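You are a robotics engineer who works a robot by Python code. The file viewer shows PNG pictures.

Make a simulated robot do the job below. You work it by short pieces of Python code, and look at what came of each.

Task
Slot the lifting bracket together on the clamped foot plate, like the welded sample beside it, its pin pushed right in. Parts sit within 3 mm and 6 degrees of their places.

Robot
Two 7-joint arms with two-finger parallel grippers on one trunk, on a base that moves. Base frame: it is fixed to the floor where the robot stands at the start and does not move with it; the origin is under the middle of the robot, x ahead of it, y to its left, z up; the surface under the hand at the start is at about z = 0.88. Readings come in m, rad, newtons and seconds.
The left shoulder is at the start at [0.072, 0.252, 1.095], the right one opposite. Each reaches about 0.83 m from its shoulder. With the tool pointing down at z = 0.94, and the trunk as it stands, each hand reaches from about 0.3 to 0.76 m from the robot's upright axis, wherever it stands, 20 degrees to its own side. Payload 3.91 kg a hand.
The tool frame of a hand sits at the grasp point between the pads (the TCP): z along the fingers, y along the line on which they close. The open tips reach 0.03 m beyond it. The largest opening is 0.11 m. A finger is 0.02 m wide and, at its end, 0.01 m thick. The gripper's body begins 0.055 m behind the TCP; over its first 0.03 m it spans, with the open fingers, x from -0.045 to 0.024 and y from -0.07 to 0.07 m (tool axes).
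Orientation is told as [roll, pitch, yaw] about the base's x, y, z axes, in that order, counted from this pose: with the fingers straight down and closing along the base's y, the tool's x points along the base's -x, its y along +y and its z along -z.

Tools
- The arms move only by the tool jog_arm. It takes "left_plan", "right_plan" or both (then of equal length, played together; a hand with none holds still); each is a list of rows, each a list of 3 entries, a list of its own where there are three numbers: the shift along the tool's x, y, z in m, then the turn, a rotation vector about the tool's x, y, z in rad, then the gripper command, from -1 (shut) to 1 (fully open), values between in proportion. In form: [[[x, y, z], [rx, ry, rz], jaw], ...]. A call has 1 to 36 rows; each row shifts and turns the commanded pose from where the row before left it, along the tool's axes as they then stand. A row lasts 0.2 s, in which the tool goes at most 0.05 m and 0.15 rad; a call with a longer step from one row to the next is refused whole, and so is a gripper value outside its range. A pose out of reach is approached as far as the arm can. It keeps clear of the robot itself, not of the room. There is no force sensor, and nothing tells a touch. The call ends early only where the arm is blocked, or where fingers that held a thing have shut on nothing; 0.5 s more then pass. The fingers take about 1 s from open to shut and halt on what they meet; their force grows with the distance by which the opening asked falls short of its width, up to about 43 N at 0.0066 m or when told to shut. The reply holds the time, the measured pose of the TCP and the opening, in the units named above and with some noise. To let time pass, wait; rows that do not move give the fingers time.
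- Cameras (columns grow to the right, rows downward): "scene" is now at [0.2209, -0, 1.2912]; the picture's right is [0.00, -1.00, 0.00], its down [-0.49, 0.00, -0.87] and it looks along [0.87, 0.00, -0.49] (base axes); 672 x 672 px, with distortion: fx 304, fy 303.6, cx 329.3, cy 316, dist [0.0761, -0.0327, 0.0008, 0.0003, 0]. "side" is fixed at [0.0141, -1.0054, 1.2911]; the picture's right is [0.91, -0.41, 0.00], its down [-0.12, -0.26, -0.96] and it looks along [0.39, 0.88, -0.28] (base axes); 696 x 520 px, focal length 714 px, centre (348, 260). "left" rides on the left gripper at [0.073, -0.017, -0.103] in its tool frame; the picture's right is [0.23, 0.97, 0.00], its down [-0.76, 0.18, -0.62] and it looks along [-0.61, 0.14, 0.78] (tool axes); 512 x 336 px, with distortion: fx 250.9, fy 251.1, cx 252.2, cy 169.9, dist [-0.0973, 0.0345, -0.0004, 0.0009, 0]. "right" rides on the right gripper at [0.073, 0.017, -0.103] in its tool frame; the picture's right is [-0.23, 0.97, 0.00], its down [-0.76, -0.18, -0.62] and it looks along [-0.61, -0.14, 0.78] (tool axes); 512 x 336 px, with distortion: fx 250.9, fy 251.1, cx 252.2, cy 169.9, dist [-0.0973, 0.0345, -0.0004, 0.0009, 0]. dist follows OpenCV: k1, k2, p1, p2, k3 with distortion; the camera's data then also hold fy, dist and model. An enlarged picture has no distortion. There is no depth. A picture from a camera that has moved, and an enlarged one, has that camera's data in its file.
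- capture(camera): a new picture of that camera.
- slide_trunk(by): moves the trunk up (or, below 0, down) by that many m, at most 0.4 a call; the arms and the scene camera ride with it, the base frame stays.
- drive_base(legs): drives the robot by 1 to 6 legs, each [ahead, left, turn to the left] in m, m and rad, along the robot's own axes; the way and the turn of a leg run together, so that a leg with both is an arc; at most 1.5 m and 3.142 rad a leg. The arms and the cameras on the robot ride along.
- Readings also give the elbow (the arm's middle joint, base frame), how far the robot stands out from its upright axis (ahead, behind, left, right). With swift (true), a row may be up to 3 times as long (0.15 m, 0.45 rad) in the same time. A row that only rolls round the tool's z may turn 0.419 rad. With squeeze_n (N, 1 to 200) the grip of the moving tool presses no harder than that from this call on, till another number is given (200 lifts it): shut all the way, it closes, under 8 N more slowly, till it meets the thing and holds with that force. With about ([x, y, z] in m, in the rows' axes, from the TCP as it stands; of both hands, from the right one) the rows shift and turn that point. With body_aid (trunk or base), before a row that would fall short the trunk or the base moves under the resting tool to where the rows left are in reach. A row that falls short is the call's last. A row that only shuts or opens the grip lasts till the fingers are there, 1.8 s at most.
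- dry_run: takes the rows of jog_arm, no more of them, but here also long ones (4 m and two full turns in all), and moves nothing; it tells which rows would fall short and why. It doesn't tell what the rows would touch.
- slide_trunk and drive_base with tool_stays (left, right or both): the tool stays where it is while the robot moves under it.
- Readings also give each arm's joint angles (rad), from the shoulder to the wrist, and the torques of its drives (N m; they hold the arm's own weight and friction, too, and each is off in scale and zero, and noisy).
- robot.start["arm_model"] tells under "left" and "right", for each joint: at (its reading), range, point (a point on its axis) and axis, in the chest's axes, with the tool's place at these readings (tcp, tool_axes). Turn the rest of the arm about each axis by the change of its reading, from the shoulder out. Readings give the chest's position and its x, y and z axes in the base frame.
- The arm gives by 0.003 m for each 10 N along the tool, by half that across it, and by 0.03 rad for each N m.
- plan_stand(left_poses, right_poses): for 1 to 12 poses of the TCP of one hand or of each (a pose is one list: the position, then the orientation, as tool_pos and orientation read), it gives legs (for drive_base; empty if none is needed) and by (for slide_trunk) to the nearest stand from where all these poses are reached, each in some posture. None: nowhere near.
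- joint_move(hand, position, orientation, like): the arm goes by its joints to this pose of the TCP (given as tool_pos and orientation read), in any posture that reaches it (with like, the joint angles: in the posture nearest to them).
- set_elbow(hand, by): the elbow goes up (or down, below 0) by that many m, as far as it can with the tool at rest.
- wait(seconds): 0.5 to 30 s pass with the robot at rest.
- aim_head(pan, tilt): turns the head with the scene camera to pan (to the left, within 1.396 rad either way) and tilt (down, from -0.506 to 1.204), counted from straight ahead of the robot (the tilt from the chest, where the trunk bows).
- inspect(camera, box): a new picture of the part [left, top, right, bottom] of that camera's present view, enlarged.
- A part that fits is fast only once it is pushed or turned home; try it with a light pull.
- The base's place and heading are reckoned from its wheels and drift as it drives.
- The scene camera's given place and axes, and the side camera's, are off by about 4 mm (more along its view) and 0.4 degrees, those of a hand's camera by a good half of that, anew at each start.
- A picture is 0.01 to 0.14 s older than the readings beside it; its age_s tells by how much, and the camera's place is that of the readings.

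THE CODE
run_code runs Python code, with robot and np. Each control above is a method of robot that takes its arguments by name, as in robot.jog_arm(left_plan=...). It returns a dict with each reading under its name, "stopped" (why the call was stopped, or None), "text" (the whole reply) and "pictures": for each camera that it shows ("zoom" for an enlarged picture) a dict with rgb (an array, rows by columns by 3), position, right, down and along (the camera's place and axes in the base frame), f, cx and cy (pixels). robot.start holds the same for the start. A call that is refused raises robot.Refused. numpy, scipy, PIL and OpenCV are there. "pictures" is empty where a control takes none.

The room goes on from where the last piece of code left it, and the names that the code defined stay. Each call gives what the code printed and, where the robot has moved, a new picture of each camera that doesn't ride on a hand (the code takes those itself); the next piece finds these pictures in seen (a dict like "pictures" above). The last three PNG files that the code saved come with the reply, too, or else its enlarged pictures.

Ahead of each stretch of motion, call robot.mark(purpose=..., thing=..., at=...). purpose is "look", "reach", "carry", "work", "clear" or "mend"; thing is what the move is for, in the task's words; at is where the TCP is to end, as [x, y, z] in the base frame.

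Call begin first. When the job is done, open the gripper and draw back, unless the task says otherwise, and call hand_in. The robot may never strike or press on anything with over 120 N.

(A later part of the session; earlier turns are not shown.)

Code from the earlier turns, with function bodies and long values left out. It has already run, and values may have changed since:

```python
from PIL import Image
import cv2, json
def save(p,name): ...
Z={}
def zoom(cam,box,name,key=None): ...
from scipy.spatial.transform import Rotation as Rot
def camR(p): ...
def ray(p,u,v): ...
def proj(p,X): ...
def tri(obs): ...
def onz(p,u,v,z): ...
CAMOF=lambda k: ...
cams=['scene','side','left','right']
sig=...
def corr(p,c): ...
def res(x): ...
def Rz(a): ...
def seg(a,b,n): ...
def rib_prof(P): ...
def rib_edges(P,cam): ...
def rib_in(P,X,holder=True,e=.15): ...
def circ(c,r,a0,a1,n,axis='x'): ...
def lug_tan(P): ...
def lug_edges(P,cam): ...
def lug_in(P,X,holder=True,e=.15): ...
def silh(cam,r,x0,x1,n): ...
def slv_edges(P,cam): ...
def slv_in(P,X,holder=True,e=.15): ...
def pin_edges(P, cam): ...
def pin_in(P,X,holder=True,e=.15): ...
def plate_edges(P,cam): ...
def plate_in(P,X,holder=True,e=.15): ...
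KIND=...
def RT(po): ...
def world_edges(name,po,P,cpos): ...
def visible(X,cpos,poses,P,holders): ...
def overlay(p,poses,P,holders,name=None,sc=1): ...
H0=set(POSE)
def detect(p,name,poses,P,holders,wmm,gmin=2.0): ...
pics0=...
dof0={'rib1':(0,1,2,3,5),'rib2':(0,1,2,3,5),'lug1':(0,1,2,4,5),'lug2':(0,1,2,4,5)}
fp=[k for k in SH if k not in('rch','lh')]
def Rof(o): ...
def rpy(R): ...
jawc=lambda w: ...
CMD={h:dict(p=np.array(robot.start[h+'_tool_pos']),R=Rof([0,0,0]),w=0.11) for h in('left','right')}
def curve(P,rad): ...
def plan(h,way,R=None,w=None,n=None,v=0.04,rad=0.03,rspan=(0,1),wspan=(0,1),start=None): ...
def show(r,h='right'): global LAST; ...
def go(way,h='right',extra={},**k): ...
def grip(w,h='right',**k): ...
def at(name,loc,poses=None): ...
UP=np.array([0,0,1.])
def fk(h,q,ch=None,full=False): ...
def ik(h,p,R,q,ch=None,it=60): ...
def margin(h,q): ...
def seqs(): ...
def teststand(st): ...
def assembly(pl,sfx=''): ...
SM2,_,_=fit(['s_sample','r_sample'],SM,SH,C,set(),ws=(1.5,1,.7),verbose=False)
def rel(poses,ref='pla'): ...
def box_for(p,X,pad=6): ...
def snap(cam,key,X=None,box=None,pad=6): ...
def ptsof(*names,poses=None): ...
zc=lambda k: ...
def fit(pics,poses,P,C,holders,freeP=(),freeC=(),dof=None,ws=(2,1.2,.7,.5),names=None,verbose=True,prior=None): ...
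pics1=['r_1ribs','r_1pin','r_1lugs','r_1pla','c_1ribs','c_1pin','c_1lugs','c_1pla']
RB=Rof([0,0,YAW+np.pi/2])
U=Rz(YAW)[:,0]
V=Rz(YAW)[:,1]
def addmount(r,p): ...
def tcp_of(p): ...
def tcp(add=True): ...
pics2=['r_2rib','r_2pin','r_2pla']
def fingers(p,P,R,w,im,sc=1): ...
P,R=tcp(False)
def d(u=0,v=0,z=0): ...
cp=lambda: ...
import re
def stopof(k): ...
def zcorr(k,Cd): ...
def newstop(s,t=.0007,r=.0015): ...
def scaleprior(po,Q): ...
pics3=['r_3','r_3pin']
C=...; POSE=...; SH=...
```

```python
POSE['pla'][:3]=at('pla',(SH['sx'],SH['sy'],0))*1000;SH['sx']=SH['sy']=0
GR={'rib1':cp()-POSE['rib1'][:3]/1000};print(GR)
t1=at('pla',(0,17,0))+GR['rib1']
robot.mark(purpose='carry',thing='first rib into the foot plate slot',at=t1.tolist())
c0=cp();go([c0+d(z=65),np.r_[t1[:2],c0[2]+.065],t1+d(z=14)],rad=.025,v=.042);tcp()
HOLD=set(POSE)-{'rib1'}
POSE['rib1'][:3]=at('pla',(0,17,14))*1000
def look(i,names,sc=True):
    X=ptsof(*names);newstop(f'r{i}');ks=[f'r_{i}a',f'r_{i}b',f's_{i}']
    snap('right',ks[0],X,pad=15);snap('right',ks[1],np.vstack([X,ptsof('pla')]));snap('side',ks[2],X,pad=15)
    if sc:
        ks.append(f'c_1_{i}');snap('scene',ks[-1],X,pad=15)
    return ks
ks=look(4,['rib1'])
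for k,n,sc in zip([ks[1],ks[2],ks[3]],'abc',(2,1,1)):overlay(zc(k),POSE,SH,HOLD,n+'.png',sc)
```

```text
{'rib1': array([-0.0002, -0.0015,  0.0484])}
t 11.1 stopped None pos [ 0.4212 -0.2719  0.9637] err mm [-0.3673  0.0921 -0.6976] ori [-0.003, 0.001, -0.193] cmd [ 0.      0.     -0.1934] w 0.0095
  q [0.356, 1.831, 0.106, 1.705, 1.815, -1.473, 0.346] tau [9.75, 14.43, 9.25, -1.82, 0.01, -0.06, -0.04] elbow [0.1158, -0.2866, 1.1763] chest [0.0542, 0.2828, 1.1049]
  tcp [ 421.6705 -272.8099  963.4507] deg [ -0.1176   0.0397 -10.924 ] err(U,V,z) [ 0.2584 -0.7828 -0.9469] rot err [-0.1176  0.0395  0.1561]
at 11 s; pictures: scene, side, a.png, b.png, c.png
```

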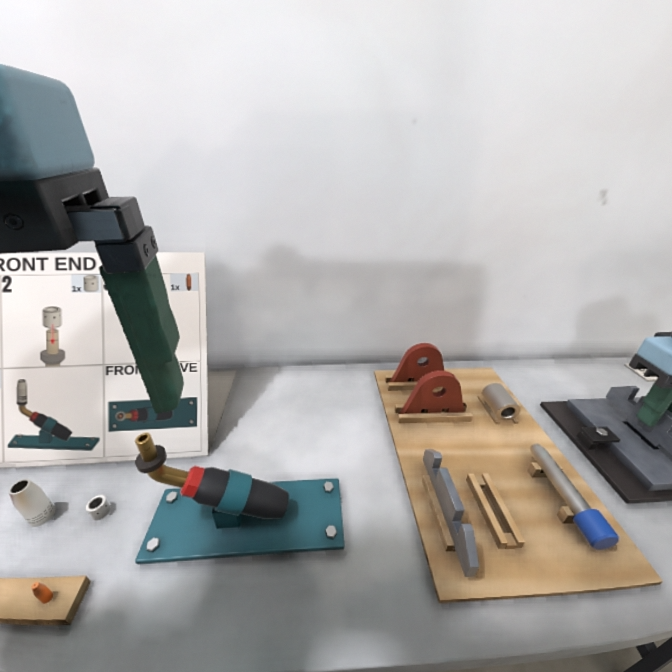

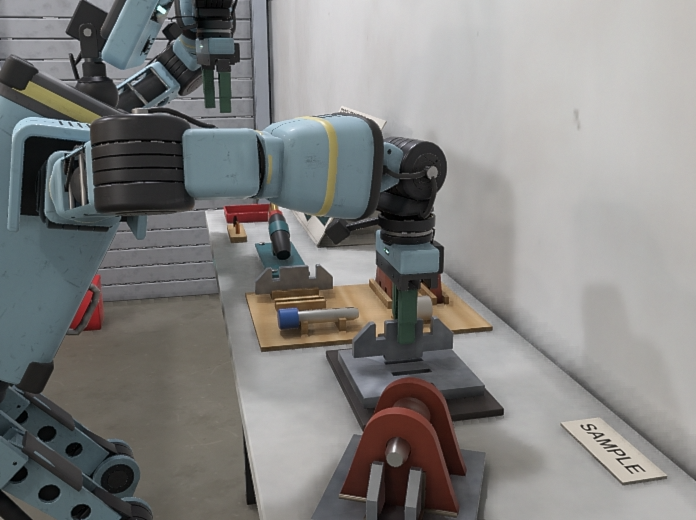

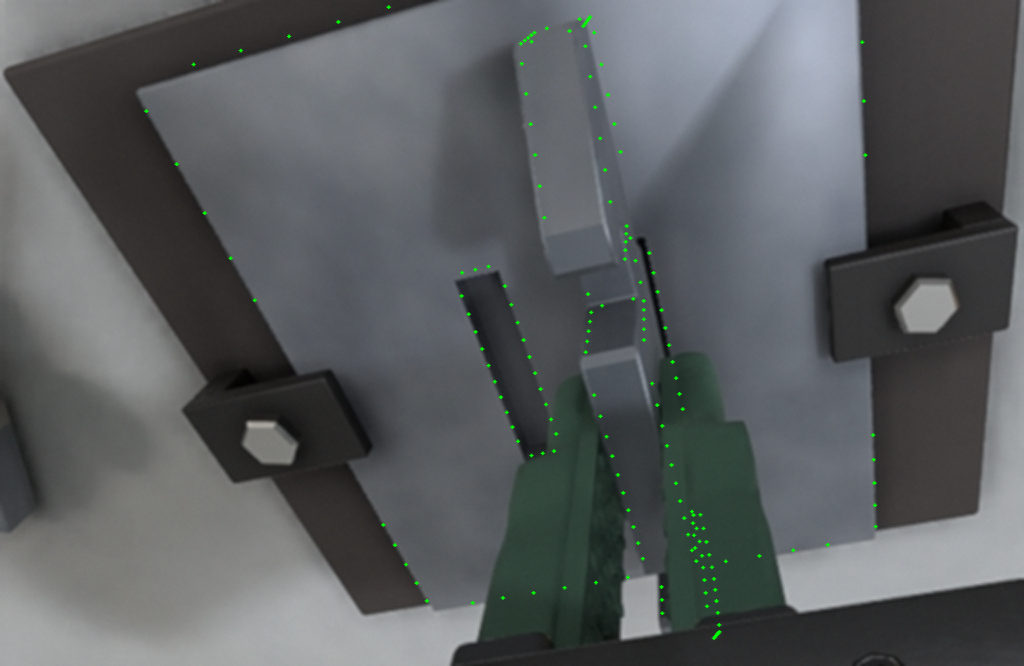

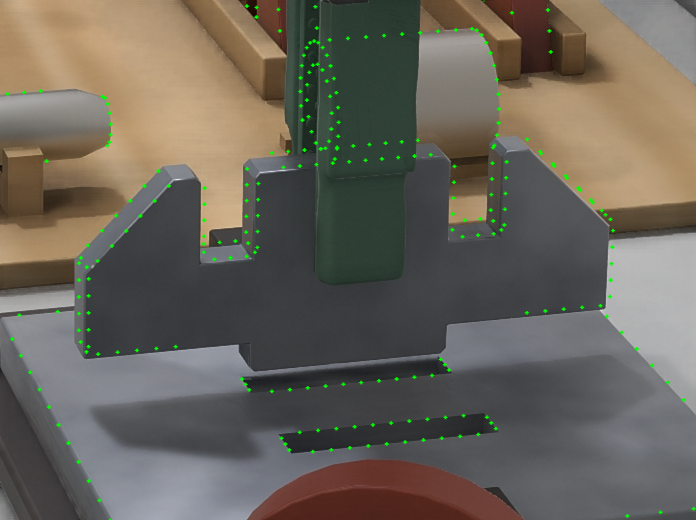

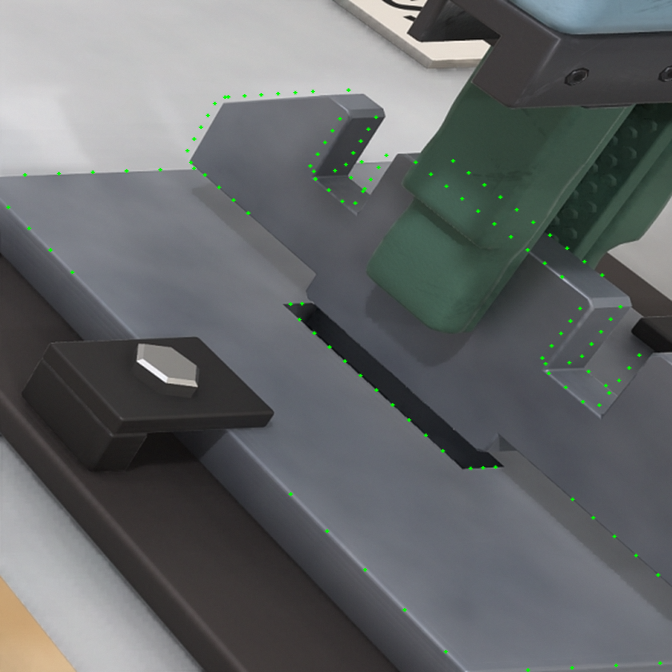

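```python
SH.update(rtl=25.,rtd=8.)
def rib_edges(P,cam):
    half=rib_prof(P)[:-1]+[(P['rtl'],0),(P['rtl'],-P['rtd']+1.5)];t=P['rt']/2;E=[]
    for sy in(-1,1):
        E.append(seg((-half[0][0],sy*t,half[0][1]),(half[0][0],sy*t,half[0][1]),10))
        E.append(seg((-23,sy*t,-P['rtd']),(23,sy*t,-P['rtd']),8))
        for sx in(-1,1):
            for i,n in((1,5),(2,3),(3,5),(6,8),(7,5),(8,8),(9,2)):
                a,b=half[i],half[i+1];E.append(seg((sx*a[0],sy*t,a[1]),(sx*b[0],sy*t,b[1]),n))
    for sx in(-1,1):
        for i in(2,3,5,6,7,8): a=half[i];E.append(seg((sx*a[0],-t,a[1]),(sx*a[0],t,a[1]),2))
    return np.vstack([e[0] for e in E]),np.vstack([e[1] for e in E])
def fing_in(X,tipz,hw,axis=1):
    a,b=np.abs(X[...,1-axis]),np.abs(X[...,axis]);z=X[...,2]-tipz
    return ((a<10.5)&(b>hw-.3)&(b<hw+10)&(z>0))|((a<11.5)&(b>hw-.3)&(b<hw+15)&(z>25))|((a<24)&(b<58)&(z>85)&(z<120))
def rib_in(P,X,holder=True,e=.15):
    x,y,z=np.abs(X[...,0]),np.abs(X[...,1]),X[...,2]
    top=np.minimum(P['rh'],P['rh']-(x-P['rxt'])*(P['rh']-P['rhe'])/(P['rL']-P['rxt']))
    top=np.minimum(top,P['rh']-P['rch']+np.maximum(P['rni']-x,x-P['rno']))
    m=(y<P['rt']/2-.03)&(x<P['rL']-e)&(z>e)&(z<top-e)&~((x>P['rni']-e)&(x<P['rno']+e)&(z>P['rnd']-e))
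    m|=(y<P['rt']/2-.03)&(x<P['rtl']-e)&(z>-P['rtd']+e)&(z<1)
    if holder: m|=(x<41)&(y<14)&(y>P['rt']/2)&(z<4)&(z>-10)
    return m
KIND['rib']=(rib_edges,rib_in)
OCC={}
def visible(X,cpos,poses,P,holders):
    dd=cpos-X;dist=np.linalg.norm(dd,axis=1);dd/=dist[:,None]
    st=np.r_[np.arange(.5,12,.5),np.arange(12,330,1.5)]
    S=X[:,None]*1000+dd[:,None]*np.minimum(st[None],dist[:,None]*1000)[...,None];v=np.ones(len(X),bool)
    for n,po in list(poses.items())+[(n+'S',po) for n,po in SMn.items()]:
        R,t=RT(po);v&=~KIND[n[:3]][1](P,(S-t)@R,holder=n in holders).any(1)
    if OCC.get('on',True):
        c=CMD['right'];L=(S-c['p']*1000)@c['R']*[1,1,-1];v&=~fing_in(L,-30,LAST['right_gripper_width']*500).any(1)
    R,t=RT(poses['pla']);L=(X*1000-t)@R;v&=~((np.abs(L[:,0])<70)&(np.abs(L[:,1])<65)&(L[:,2]<-.6))
    return v
SMn={n:SM2[n]+[-3.6,-7.6,0,0,0,0] for n in('lug1','lug2','slv')}
ALL6=(0,1,2,3,4,5)
def measure(i,ks,name,refs=('pla',),dof=ALL6,ws=(2.5,1.5,1,.6,.5),freeP=(),pic=True):
    global POSE,C,SH
    dd={n:() for n in refs};dd[name]=dof
    POSE,SH,C=fit(ks,POSE,SH,C,HOLD,names=[name]+list(refs),dof=dd,freeC=[f'r{i}'],ws=ws,freeP=freeP)
    rel({k:POSE[k] for k in{'pla',name,*refs}})
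    if pic:
        for k,n,sc in zip([ks[0]]+ks[2:4],'abc',(2,1,1)):overlay(zc(k),{q:POSE[q] for q in{'pla',name,*refs}},SH,HOLD,n+'.png',sc)
measure(4,ks,'rib1',freeP=['rtl','rtd'])
```

```text
r_4a/rib1:60,0.24 r_4a/pla:53,0.13 r_4b/rib1:60,0.29 r_4b/pla:54,0.12 s_4/rib1:139,0.16 s_4/pla:71,0.23 c_1_4/rib1:92,0.17 c_1_4/pla:34,0.23
rib1 [ 420.45 -270.89  915.33] [  0.18   0.08 -11.04]
pla [ 418.5  -287.14  902.05] [  0.     0.   -11.14]
{'rtl': 24.69, 'rtd': 7.44}
r4 [ 0.032  -0.9094 -0.8888] [-0.0006 -0.0545  0.0505]
  rib1 in pla [-1.23 16.32 13.28] [0.18 0.08 0.1 ]
at 11 s; pictures: a.png, b.png, c.png
```

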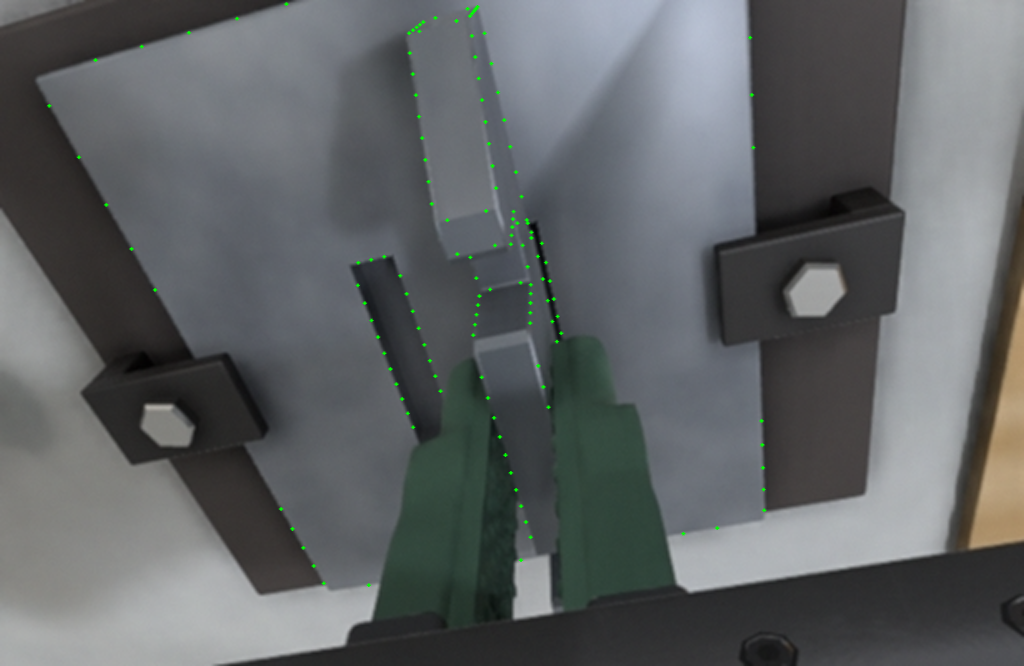

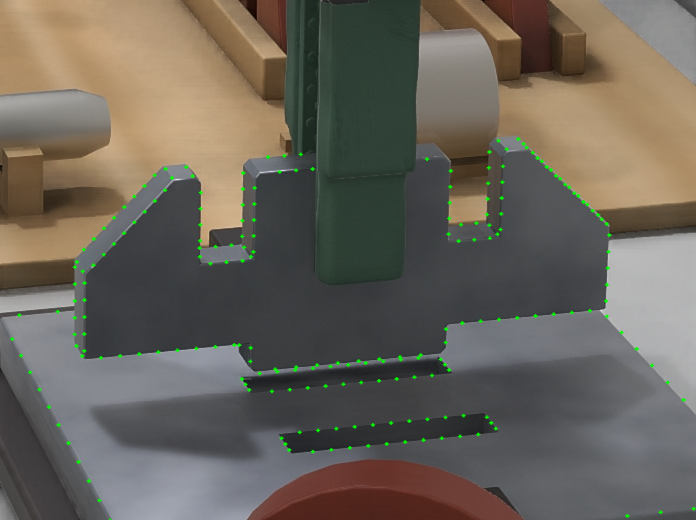

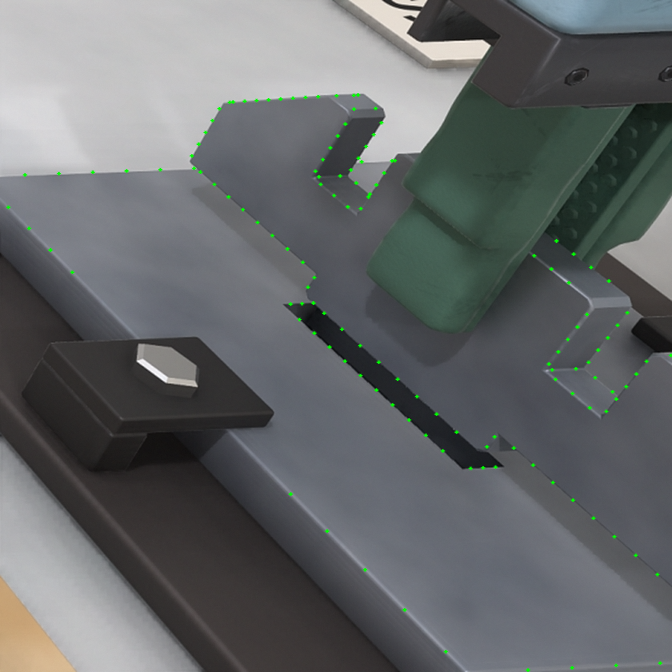

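```python
def steps(L,R=None,w=None,extra={}):
    c=CMD['right'];rows=[];p,Rp=c['p'].copy(),c['R'];w=c['w'] if w is None else w
    for s in L:
        Rn=Rp if R is None else R
        rows.append([(Rp.T@d(*s)).tolist(),Rot.from_matrix(Rp.T@Rn).as_rotvec().tolist(),jawc(w)]);p=p+d(*s);Rp=Rn
    r=robot.jog_arm(right_plan=rows,**extra);CMD['right']=dict(p=p,R=Rp,w=w);show(r);return r
zerr=lambda:(LAST['right_tool_pos'][2]-cp()[2])*1000
steps([(1.2,.7,-2),(0,0,-2),(0,0,-3),(0,0,-3.5)])
if zerr()<1.5: steps([(0,0,-2),(0,0,-2)])
tcp()
POSE['rib1'][:3]=at('pla',(0,17,0))*1000
ks=look(5,['rib1']);measure(5,ks,'rib1')
```

```text
t 12.2 stopped None pos [ 0.4229 -0.2722  0.9534] err mm [ 0.0206 -0.6642 -0.4976] ori [-0.003, 0.001, -0.193] cmd [ 0.      0.     -0.1934] w 0.0095
  q [0.326, 1.829, 0.11, 1.705, 1.808, -1.449, 0.349] tau [9.76, 14.31, 9.03, -1.57, 0.01, 0.07, 0.02] elbow [0.1155, -0.2876, 1.1739] chest [0.0542, 0.2828, 1.1049]
t 12.9 stopped None pos [ 0.4224 -0.2697  0.9503] err mm [-0.4794  1.8358  0.4024] ori [-0.003, -0.001, -0.193] cmd [ 0.      0.     -0.1934] w 0.0095
  q [0.316, 1.829, 0.112, 1.709, 1.805, -1.438, 0.351] tau [9.79, 13.74, 8.83, -1.48, -0.04, 0.14, 0.06] elbow [0.1159, -0.2917, 1.1745] chest [0.054, 0.2829, 1.1049]
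  tcp [ 422.6657 -270.6095  952.1312] deg [ -0.2413  -0.0459 -11.0248] err(U,V,z) [-0.3878  0.8679  2.2336] rot err [-0.2413 -0.0461  0.0551]
r_5a/rib1:53,0.23 r_5a/pla:44,0.11 r_5b/rib1:60,0.27 r_5b/pla:45,0.11 s_5/rib1:126,0.17 s_5/pla:56,0.17 c_1_5/rib1:96,0.22 c_1_5/pla:29,0.23
rib1 [ 422.43 -269.95  902.36] [ -0.09  -0.02 -10.94]
pla [ 418.5  -287.14  902.05] [  0.     0.   -11.14]
r5 [-0.5327 -1.1195  1.3789] [ 0.0424 -0.0371  0.0031]
  rib1 in pla [ 0.54 17.63  0.31] [-0.09 -0.02  0.2 ]
at 13 s; pictures: scene, side, a.png, b.png, c.png
```

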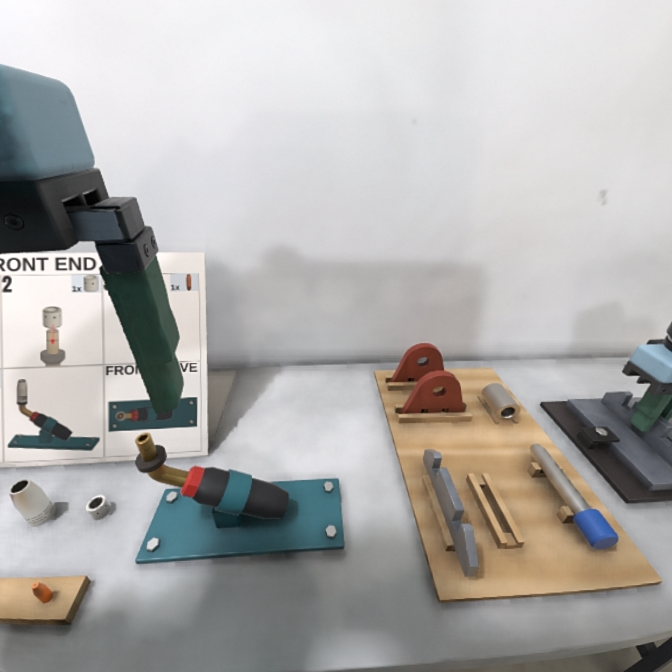

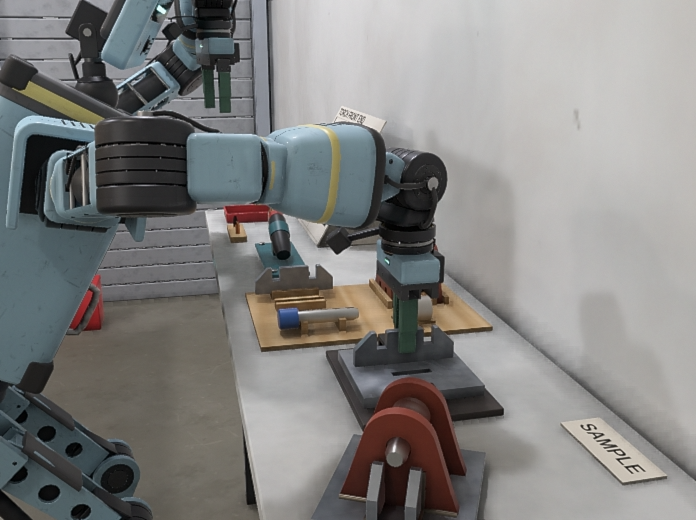

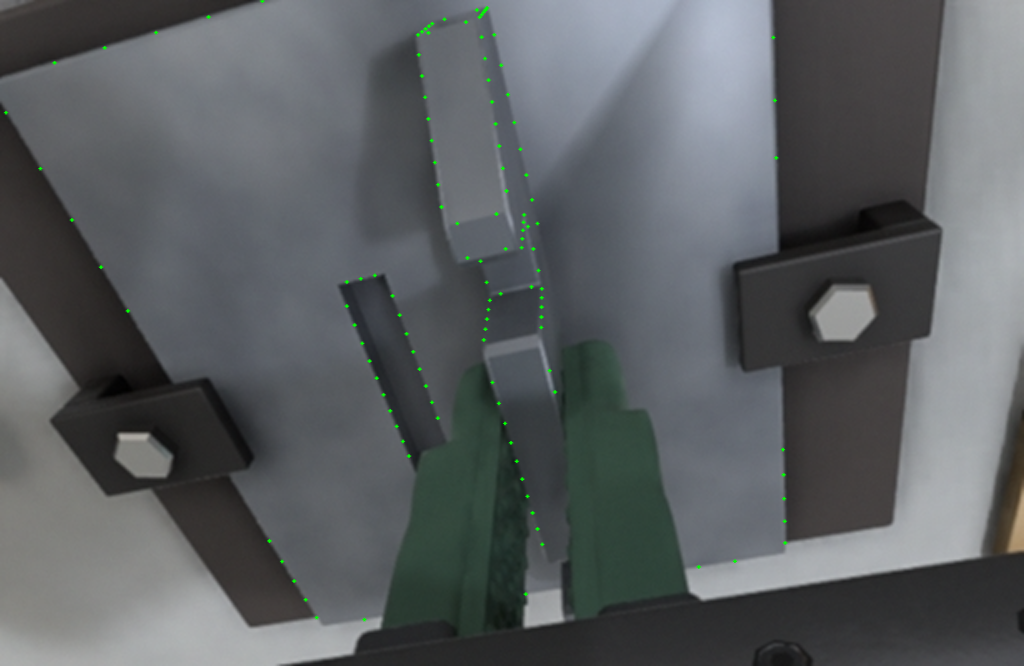

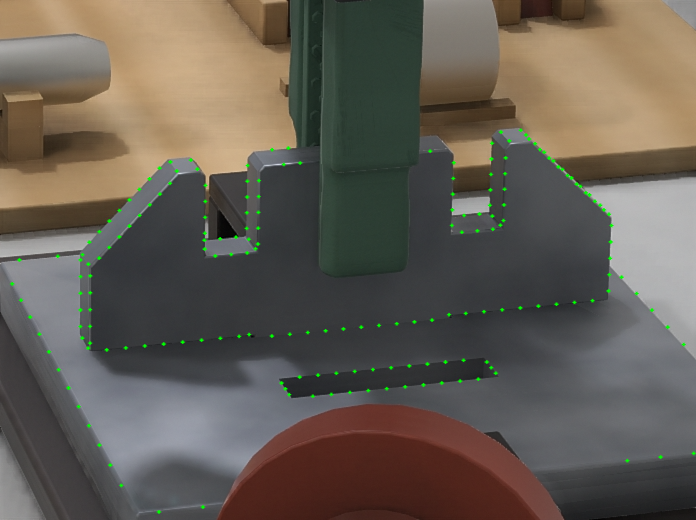

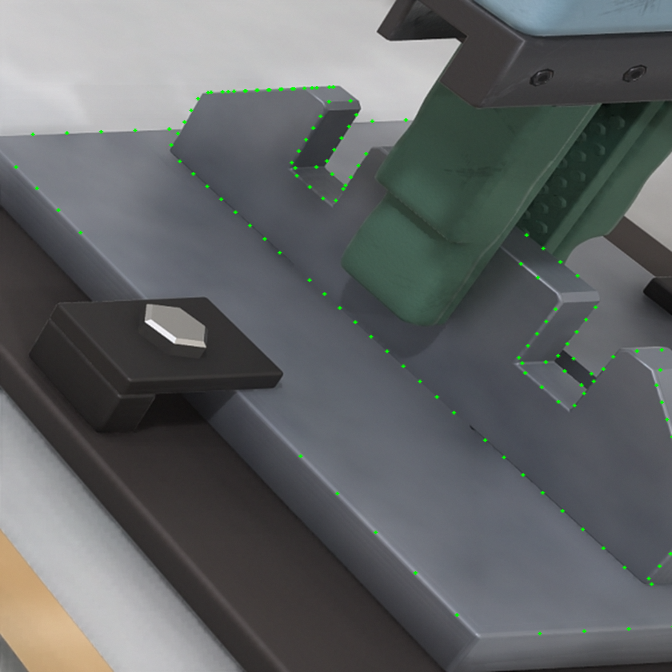

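```python
seat1=cp()
robot.mark(purpose='clear',thing='first rib',at=(cp()+d(z=60)).tolist())
grip(.028)
g2=POSE['rib2'][:3]/1000+GR['rib1']
robot.mark(purpose='reach',thing='second rib of the bracket',at=g2.tolist())
c0=cp();go([c0+d(z=68),np.r_[g2[:2],c0[2]+.068],g2],rad=.025,v=.04);grip(0);tcp()
newstop('r6');snap('right','r_6',box=[150,0,380,200]);snap('side','s_6',box=[240,235,370,335])
overlay(zc('r_6'),POSE,SH,HOLD,'a.png',2);overlay(zc('s_6'),POSE,SH,HOLD,'b.png');
snap('side','s_6b',ptsof('rib1'),pad=15);snap('scene','c_1_6b',ptsof('rib1'),pad=15)
POSE,_,_=fit(['s_6b','c_1_6b'],POSE,SH,C,HOLD,names=['rib1'],dof={'rib1':ALL6});rel({k:POSE[k] for k in('pla','rib1')})
```

```text
t 13.5 stopped None pos [ 0.4233 -0.2712  0.9496] err mm [ 0.4206  0.3358 -0.2976] ori [-0.003, -0.001, -0.191] cmd [ 0.      0.     -0.1934] w 0.0277
  q [0.312, 1.829, 0.113, 1.707, 1.805, -1.436, 0.351] tau [8.81, 13.06, 7.9, -1.34, 0.01, 0.0, 0.0] elbow [0.1159, -0.2917, 1.1745] chest [0.054, 0.2831, 1.1049]
t 17.1 stopped None pos [0.3972 0.0672 0.9424] err mm [ 0.8855  0.0519 -0.5465] ori [0.0, 0.0, -0.193] cmd [ 0.      0.     -0.1934] w 0.0277
  q [-0.271, 2.381, 0.798, 2.253, 1.906, -1.117, 1.388] tau [11.45, 2.81, 6.48, -2.07, 0.03, 0.01, -0.04] elbow [0.2668, -0.1817, 1.2597] chest [0.0541, 0.283, 1.1047]
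t 17.9 stopped None pos [0.3972 0.0675 0.9424] err mm [ 0.8855  0.3519 -0.5465] ori [0.0, -0.001, -0.193] cmd [ 0.      0.     -0.1934] w 0.0096
  q [-0.269, 2.381, 0.798, 2.253, 1.906, -1.117, 1.389] tau [11.74, 2.98, 6.17, -1.85, 0.0, 0.0, 0.04] elbow [0.2673, -0.1857, 1.2593] chest [0.0541, 0.2832, 1.1047]
  tcp [396.5014  66.6356 942.5923] deg [  0.0209  -0.0286 -11.083 ] err(U,V,z) [ 0.2819 -0.4671 -0.3543] rot err [ 0.0209 -0.0286 -0.003 ]
s_6b/rib1:139,0.15 c_1_6b/rib1:103,0.19
rib1 [ 422.31 -270.22  902.28] [ -0.26  -0.03 -10.96]
  rib1 in pla [ 0.47 17.34  0.24] [-0.26 -0.03  0.19]
at 18 s; pictures: scene, side, a.png, b.png
```

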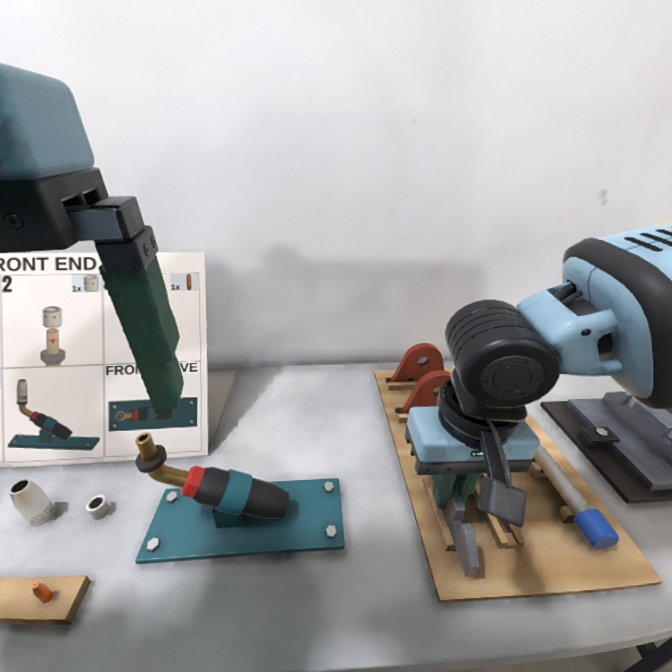

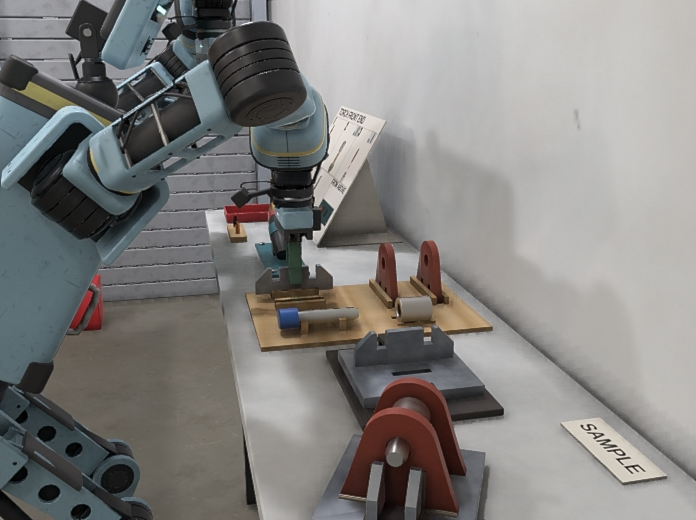

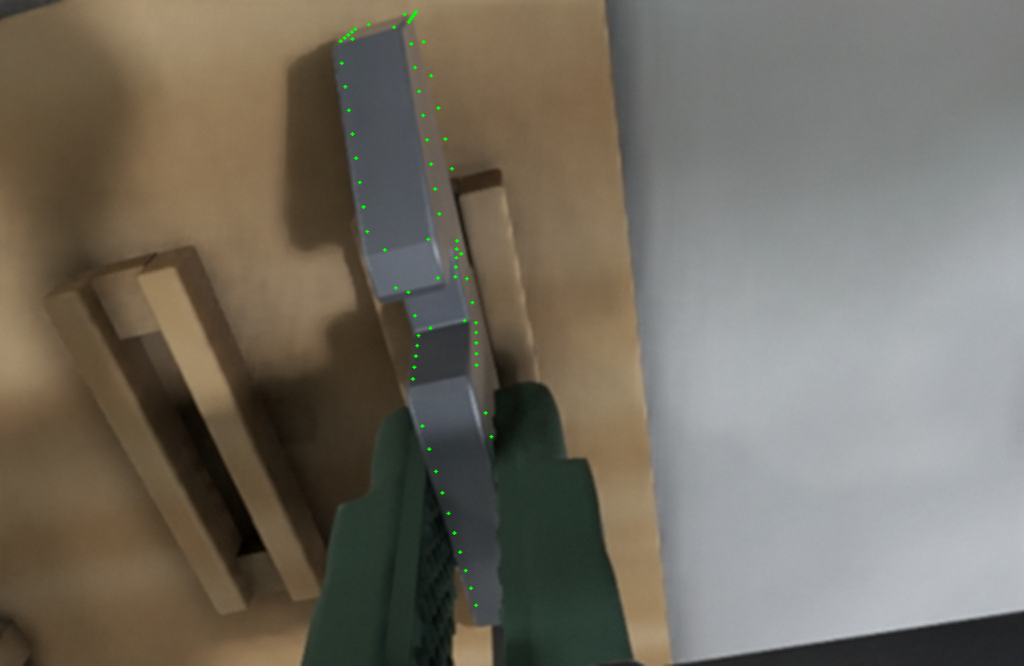

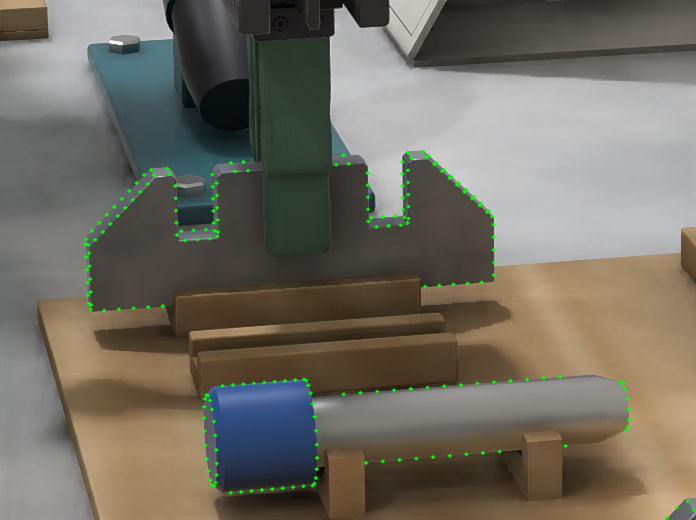

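```python
t2=at('pla',(0,-17,0))+GR['rib1']+d(1.1,.4,0)
robot.mark(purpose='carry',thing='second rib into the foot plate slot',at=t2.tolist())
c0=cp();go([c0+d(z=80),np.r_[t2[:2],c0[2]+.08],t2+d(z=12)],rad=.02,v=.042);tcp()
HOLD-={'rib2'};POSE['rib2'][:3]=at('pla',(0,-17,11.3))*1000
ks=look(7,['rib2']);measure(7,ks,'rib2',refs=('pla','rib1'))
```

```text
t 21.5 stopped None pos [ 0.4165 -0.3055  0.9627] err mm [ 0.3481 -0.3302  0.3024] ori [0.0, 0.0, -0.193] cmd [ 0.      0.     -0.1934] w 0.0096
  q [0.059, 1.641, 0.572, 1.618, 1.637, -1.672, 0.274] tau [8.95, 14.63, 9.48, -0.09, 0.08, 0.04, 0.0] elbow [0.1081, -0.2997, 1.119] chest [0.0542, 0.2828, 1.1049]
  tcp [ 417.4255 -304.7693  962.1431] deg [ -0.0217   0.0041 -11.0292] err(U,V,z) [ 1.1729  0.6378 -0.2545] rot err [-0.0217  0.0041  0.0508]
r_7a/rib2:62,0.23 r_7a/pla:32,0.27 r_7a/rib1:112,0.23 r_7b/rib2:66,0.24 r_7b/pla:33,0.27 r_7b/rib1:112,0.19 s_7/rib2:136,0.14 s_7/pla:34,0.20 s_7/rib1:69,0.18 c_1_7/rib2:59,0.23 c_1_7/pla:18,0.21 c_1_7/rib1:125,0.22
rib2 [ 416.34 -303.71  912.99] [ -0.1    0.09 -11.  ]
pla [ 418.5  -287.14  902.05] [  0.     0.   -11.14]
rib1 [ 422.31 -270.22  902.28] [ -0.26  -0.03 -10.96]
r7 [-0.5477 -1.5925  0.1798] [ 0.0461 -0.03   -0.0999]
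  rib2 in pla [  1.08 -16.68  10.95] [-0.1   0.09  0.15]
  rib1 in pla [ 0.47 17.34  0.24] [-0.26 -0.03  0.19]
at 22 s; pictures: scene, side, a.png, b.png, c.png
```

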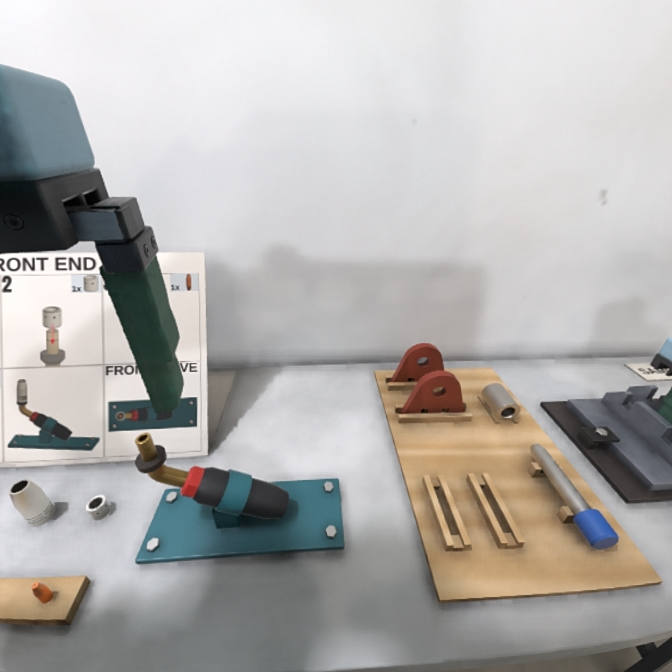

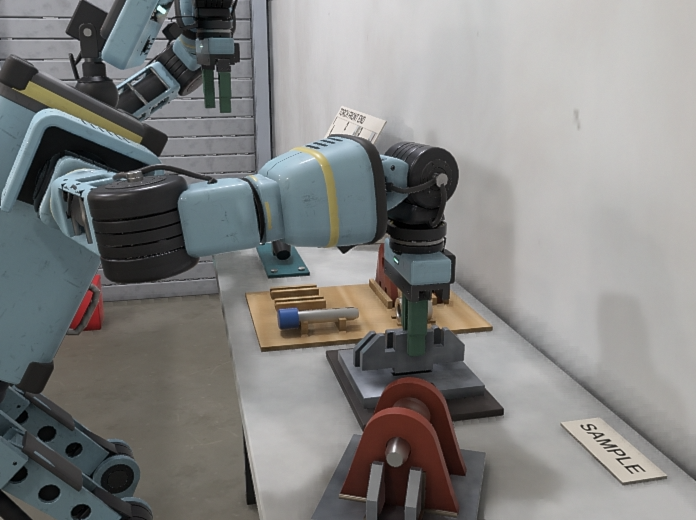

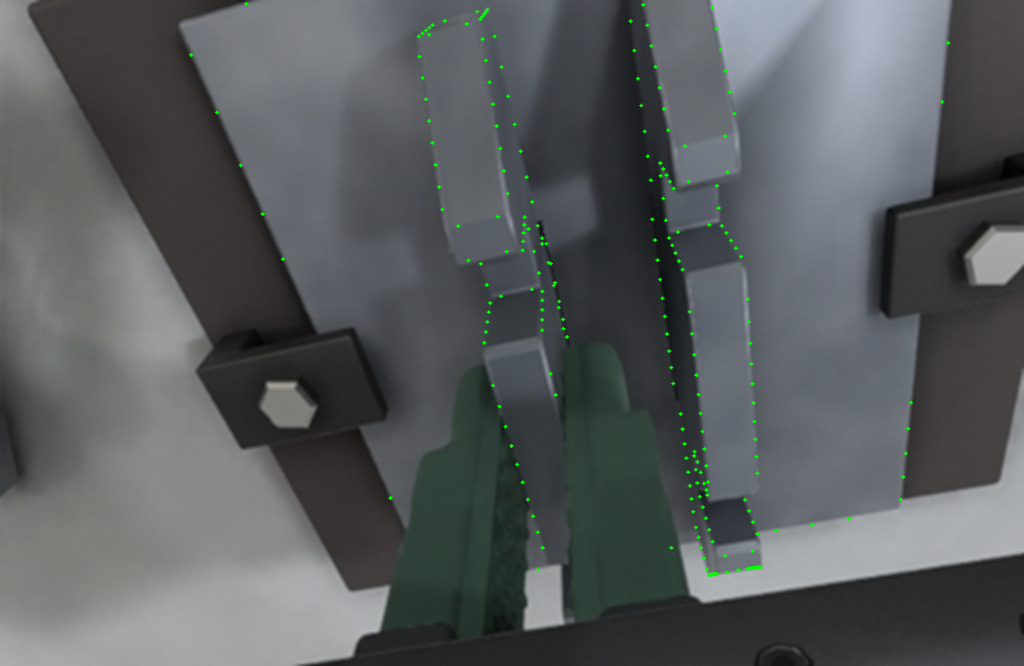

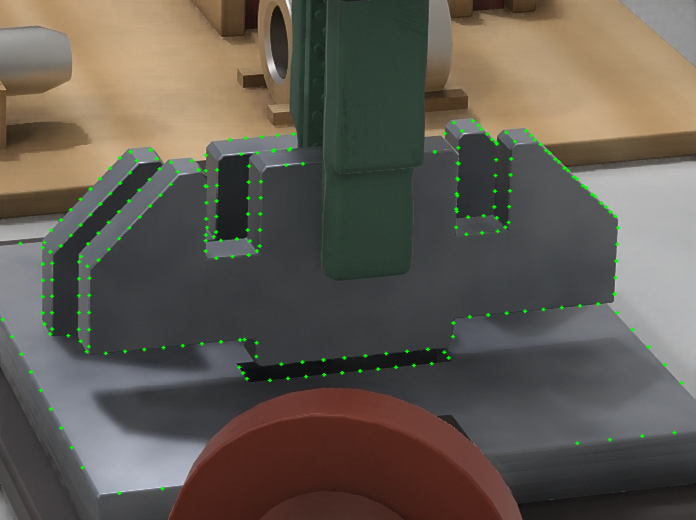

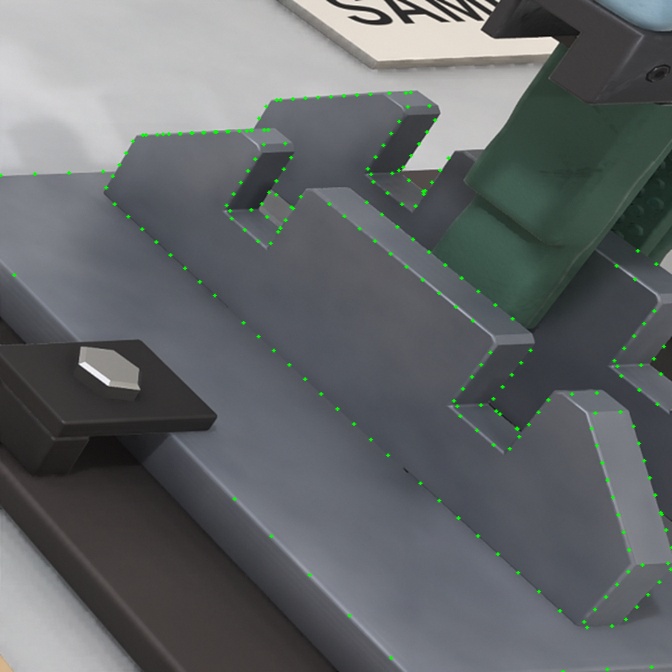

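```python
steps([(-.8,-.2,-1.5),(0,0,-1.5),(0,0,-2.5),(0,0,-3),(0,0,-3)]);tcp()
POSE['rib2'][:3]=at('pla',(.3,-17,0))*1000
ks=look(8,['rib2']);measure(8,ks,'rib2',refs=('pla','rib1'))
```

```text
t 22.8 stopped None pos [ 0.4145 -0.3048  0.9514] err mm [-0.8284  0.4123  0.5024] ori [0.0, -0.001, -0.193] cmd [ 0.      0.     -0.1934] w 0.0096
  q [0.052, 1.625, 0.562, 1.628, 1.623, -1.655, 0.274] tau [9.5, 13.64, 9.43, 0.02, -0.01, -0.1, 0.02] elbow [0.1071, -0.2976, 1.1157] chest [0.0542, 0.2829, 1.1049]
  tcp [ 415.4602 -305.8095  951.1911] deg [ -0.0295  -0.0862 -11.043 ] err(U,V,z) [ 0.2442 -0.5607  0.2934] rot err [-0.0295 -0.0862  0.037 ]
r_8a/rib2:58,0.24 r_8a/pla:32,0.19 r_8a/rib1:87,0.20 r_8b/rib2:60,0.20 r_8b/pla:32,0.18 r_8b/rib1:89,0.20 s_8/rib2:125,0.16 s_8/pla:29,0.21 s_8/rib1:88,0.17 c_1_8/rib2:46,0.20 c_1_8/pla:24,0.19 c_1_8/rib1:123,0.23
rib2 [ 415.06 -303.88  902.34] [  0.12   0.01 -10.87]
pla [ 418.5  -287.14  902.05] [  0.     0.   -11.14]
rib1 [ 422.31 -270.22  902.28] [ -0.26  -0.03 -10.96]
r8 [ 0.2979 -1.3452 -0.0933] [ 0.0066  0.019  -0.0718]
  rib2 in pla [ -0.14 -17.09   0.3 ] [0.12 0.01 0.27]
  rib1 in pla [ 0.47 17.34  0.24] [-0.26 -0.03  0.19]
at 23 s; pictures: scene, side, a.png, b.png, c.png
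```

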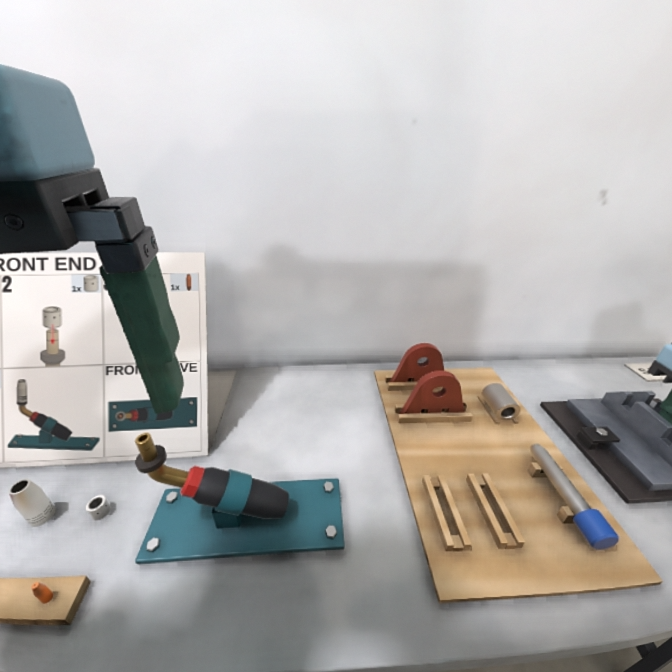

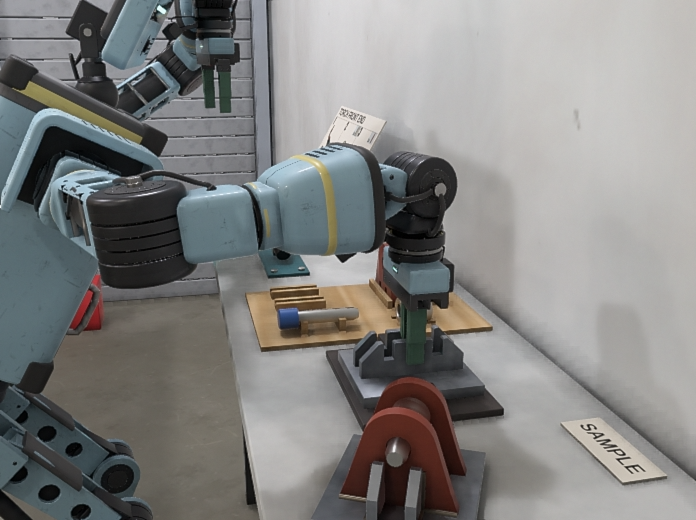

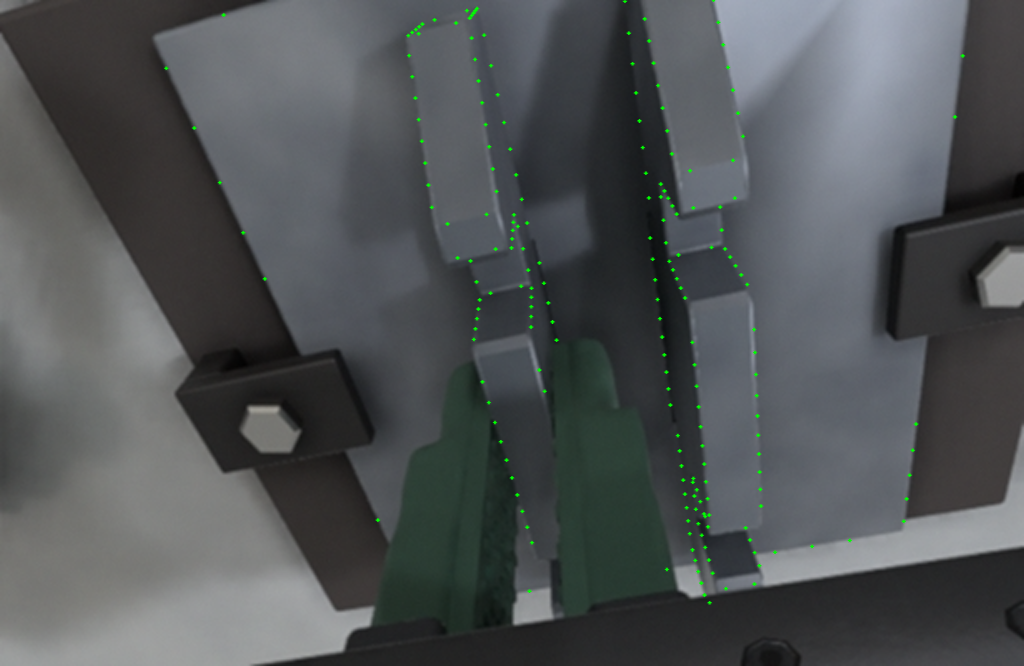

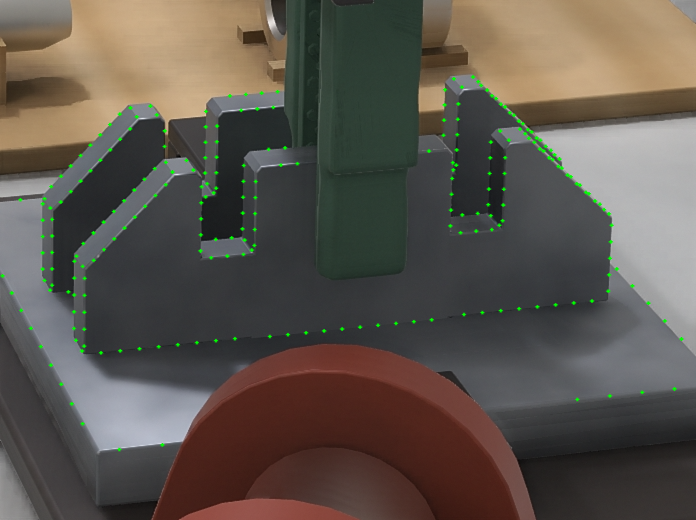

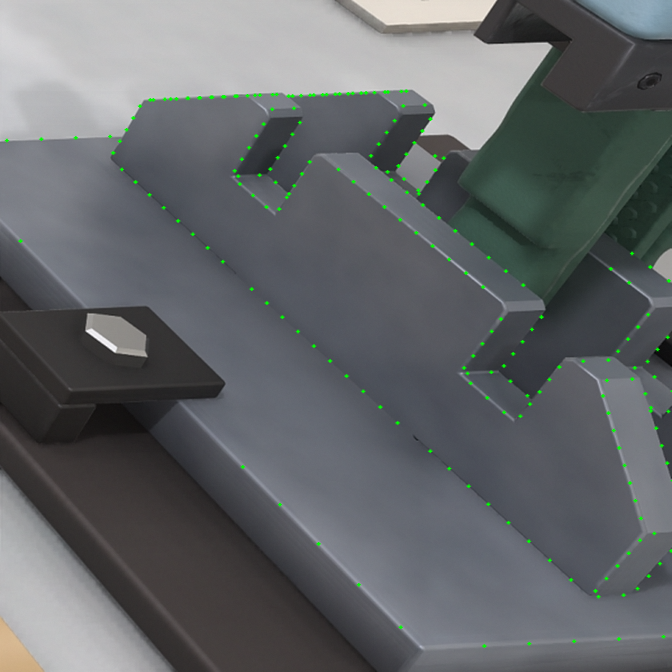

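```python
# where the grip's centre lies in the hand camera's frame, from the held ribs
def incam(k,name):
    p=zc(k);R,t=RT(POSE[name]);Rc=camR(p);return Rc.T@R,Rc.T@(t/1000-p['position'])
GC=incam('r_8a','rib2')
def gripframe(k):  # frame like a held rib's: x along pad width, y closing, z up; origin at TCP height
    p=zc(k);Rc=camR(p);R=Rc@GC[0];return R,(p['position']+Rc@GC[1])*1000+R@[0,0,48.4]
robot.mark(purpose='clear',thing='second rib',at=(cp()+d(z=60)).tolist())
grip(.020)
g3=at('lug1',(0,0,97))+d(0,-1,0)
robot.mark(purpose='reach',thing='first lug plate of the bracket',at=g3.tolist())
c0=cp();rows,e=plan('right',[c0+d(z=95),np.r_[g3[:2],c0[2]+.10],g3+d(z=40)],rad=.04,R=RB,w=.034,rspan=(.1,.93),wspan=(.1,.6))
print(len(rows),robot.dry_run(right_plan=rows)['text'])
r=robot.jog_arm(right_plan=rows);CMD['right']=e;show(r);tcp()
newstop('r9');snap('right','r_9',ptsof('lug1','lug2','slv'));snap('side','s_9',box=[340,205,470,320])
_,_,C=fit(['r_9'],POSE,SH,C,HOLD,names=['lug1','lug2','slv'],dof={n:() for n in POSE},freeC=['r9'],ws=(3,2,1,.6))
Rg,tg=gripframe('r_9');R,t=RT(POSE['lug1']);print('grip in lug',R.T@(tg-t),np.degrees(Rot.from_matrix(R.T@Rg).as_euler('xyz')))
overlay(zc('r_9'),POSE,SH,HOLD,'a.png',2);overlay(zc('s_9'),POSE,SH,HOLD,'b.png');
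```

```text
t 23.4 stopped None pos [ 0.4145 -0.3048  0.9517] err mm [-0.8284  0.4123  0.8024] ori [0.0, -0.001, -0.193] cmd [ 0.      0.     -0.1934] w 0.0199
  q [0.052, 1.627, 0.56, 1.627, 1.625, -1.653, 0.274] tau [7.97, 12.88, 8.21, -0.15, 0.04, -0.03, 0.0] elbow [0.1071, -0.2976, 1.1157] chest [0.054, 0.2831, 1.105]
19 every row is in reach
t 27.5 stopped None pos [0.5357 0.0004 1.023 ] err mm [-0.2004  0.8532  1.0411] ori [0.002, 0.001, 1.375] cmd [0.     0.     1.3774] w 0.0334
  q [-0.368, 2.4, 0.942, 1.639, 2.046, -1.424, -0.675] tau [14.88, 3.1, 7.45, -2.86, 0.0, 0.11, 0.03] elbow [0.2878, -0.1751, 1.2452] chest [0.0541, 0.2831, 1.1045]
  tcp [ 536.2628   -0.9423 1022.524 ] deg [ 0.0476  0.0707 78.9446] err(U,V,z) [ 0.4497 -0.4104  0.5651] rot err [-0.0707  0.0476  0.0246]
r_9/lug1:96,0.31 r_9/lug2:77,0.23
lug1 [536.04   0.54 884.96] [  0.     0.03 -11.24]
lug2 [609.66 -13.89 884.96] [  0.    -0.01 -11.17]
slv [ 523.4  -115.18  905.08] [  0.     0.   -11.22]
r9 [0.2141 1.2648 0.5007] [-0.0678 -0.0174  0.0297]
grip in lug [ -0.4757   0.1422 138.3258] [ 0.1721  0.087  90.2708]
at 28 s; pictures: scene, side, a.png, b.png
```

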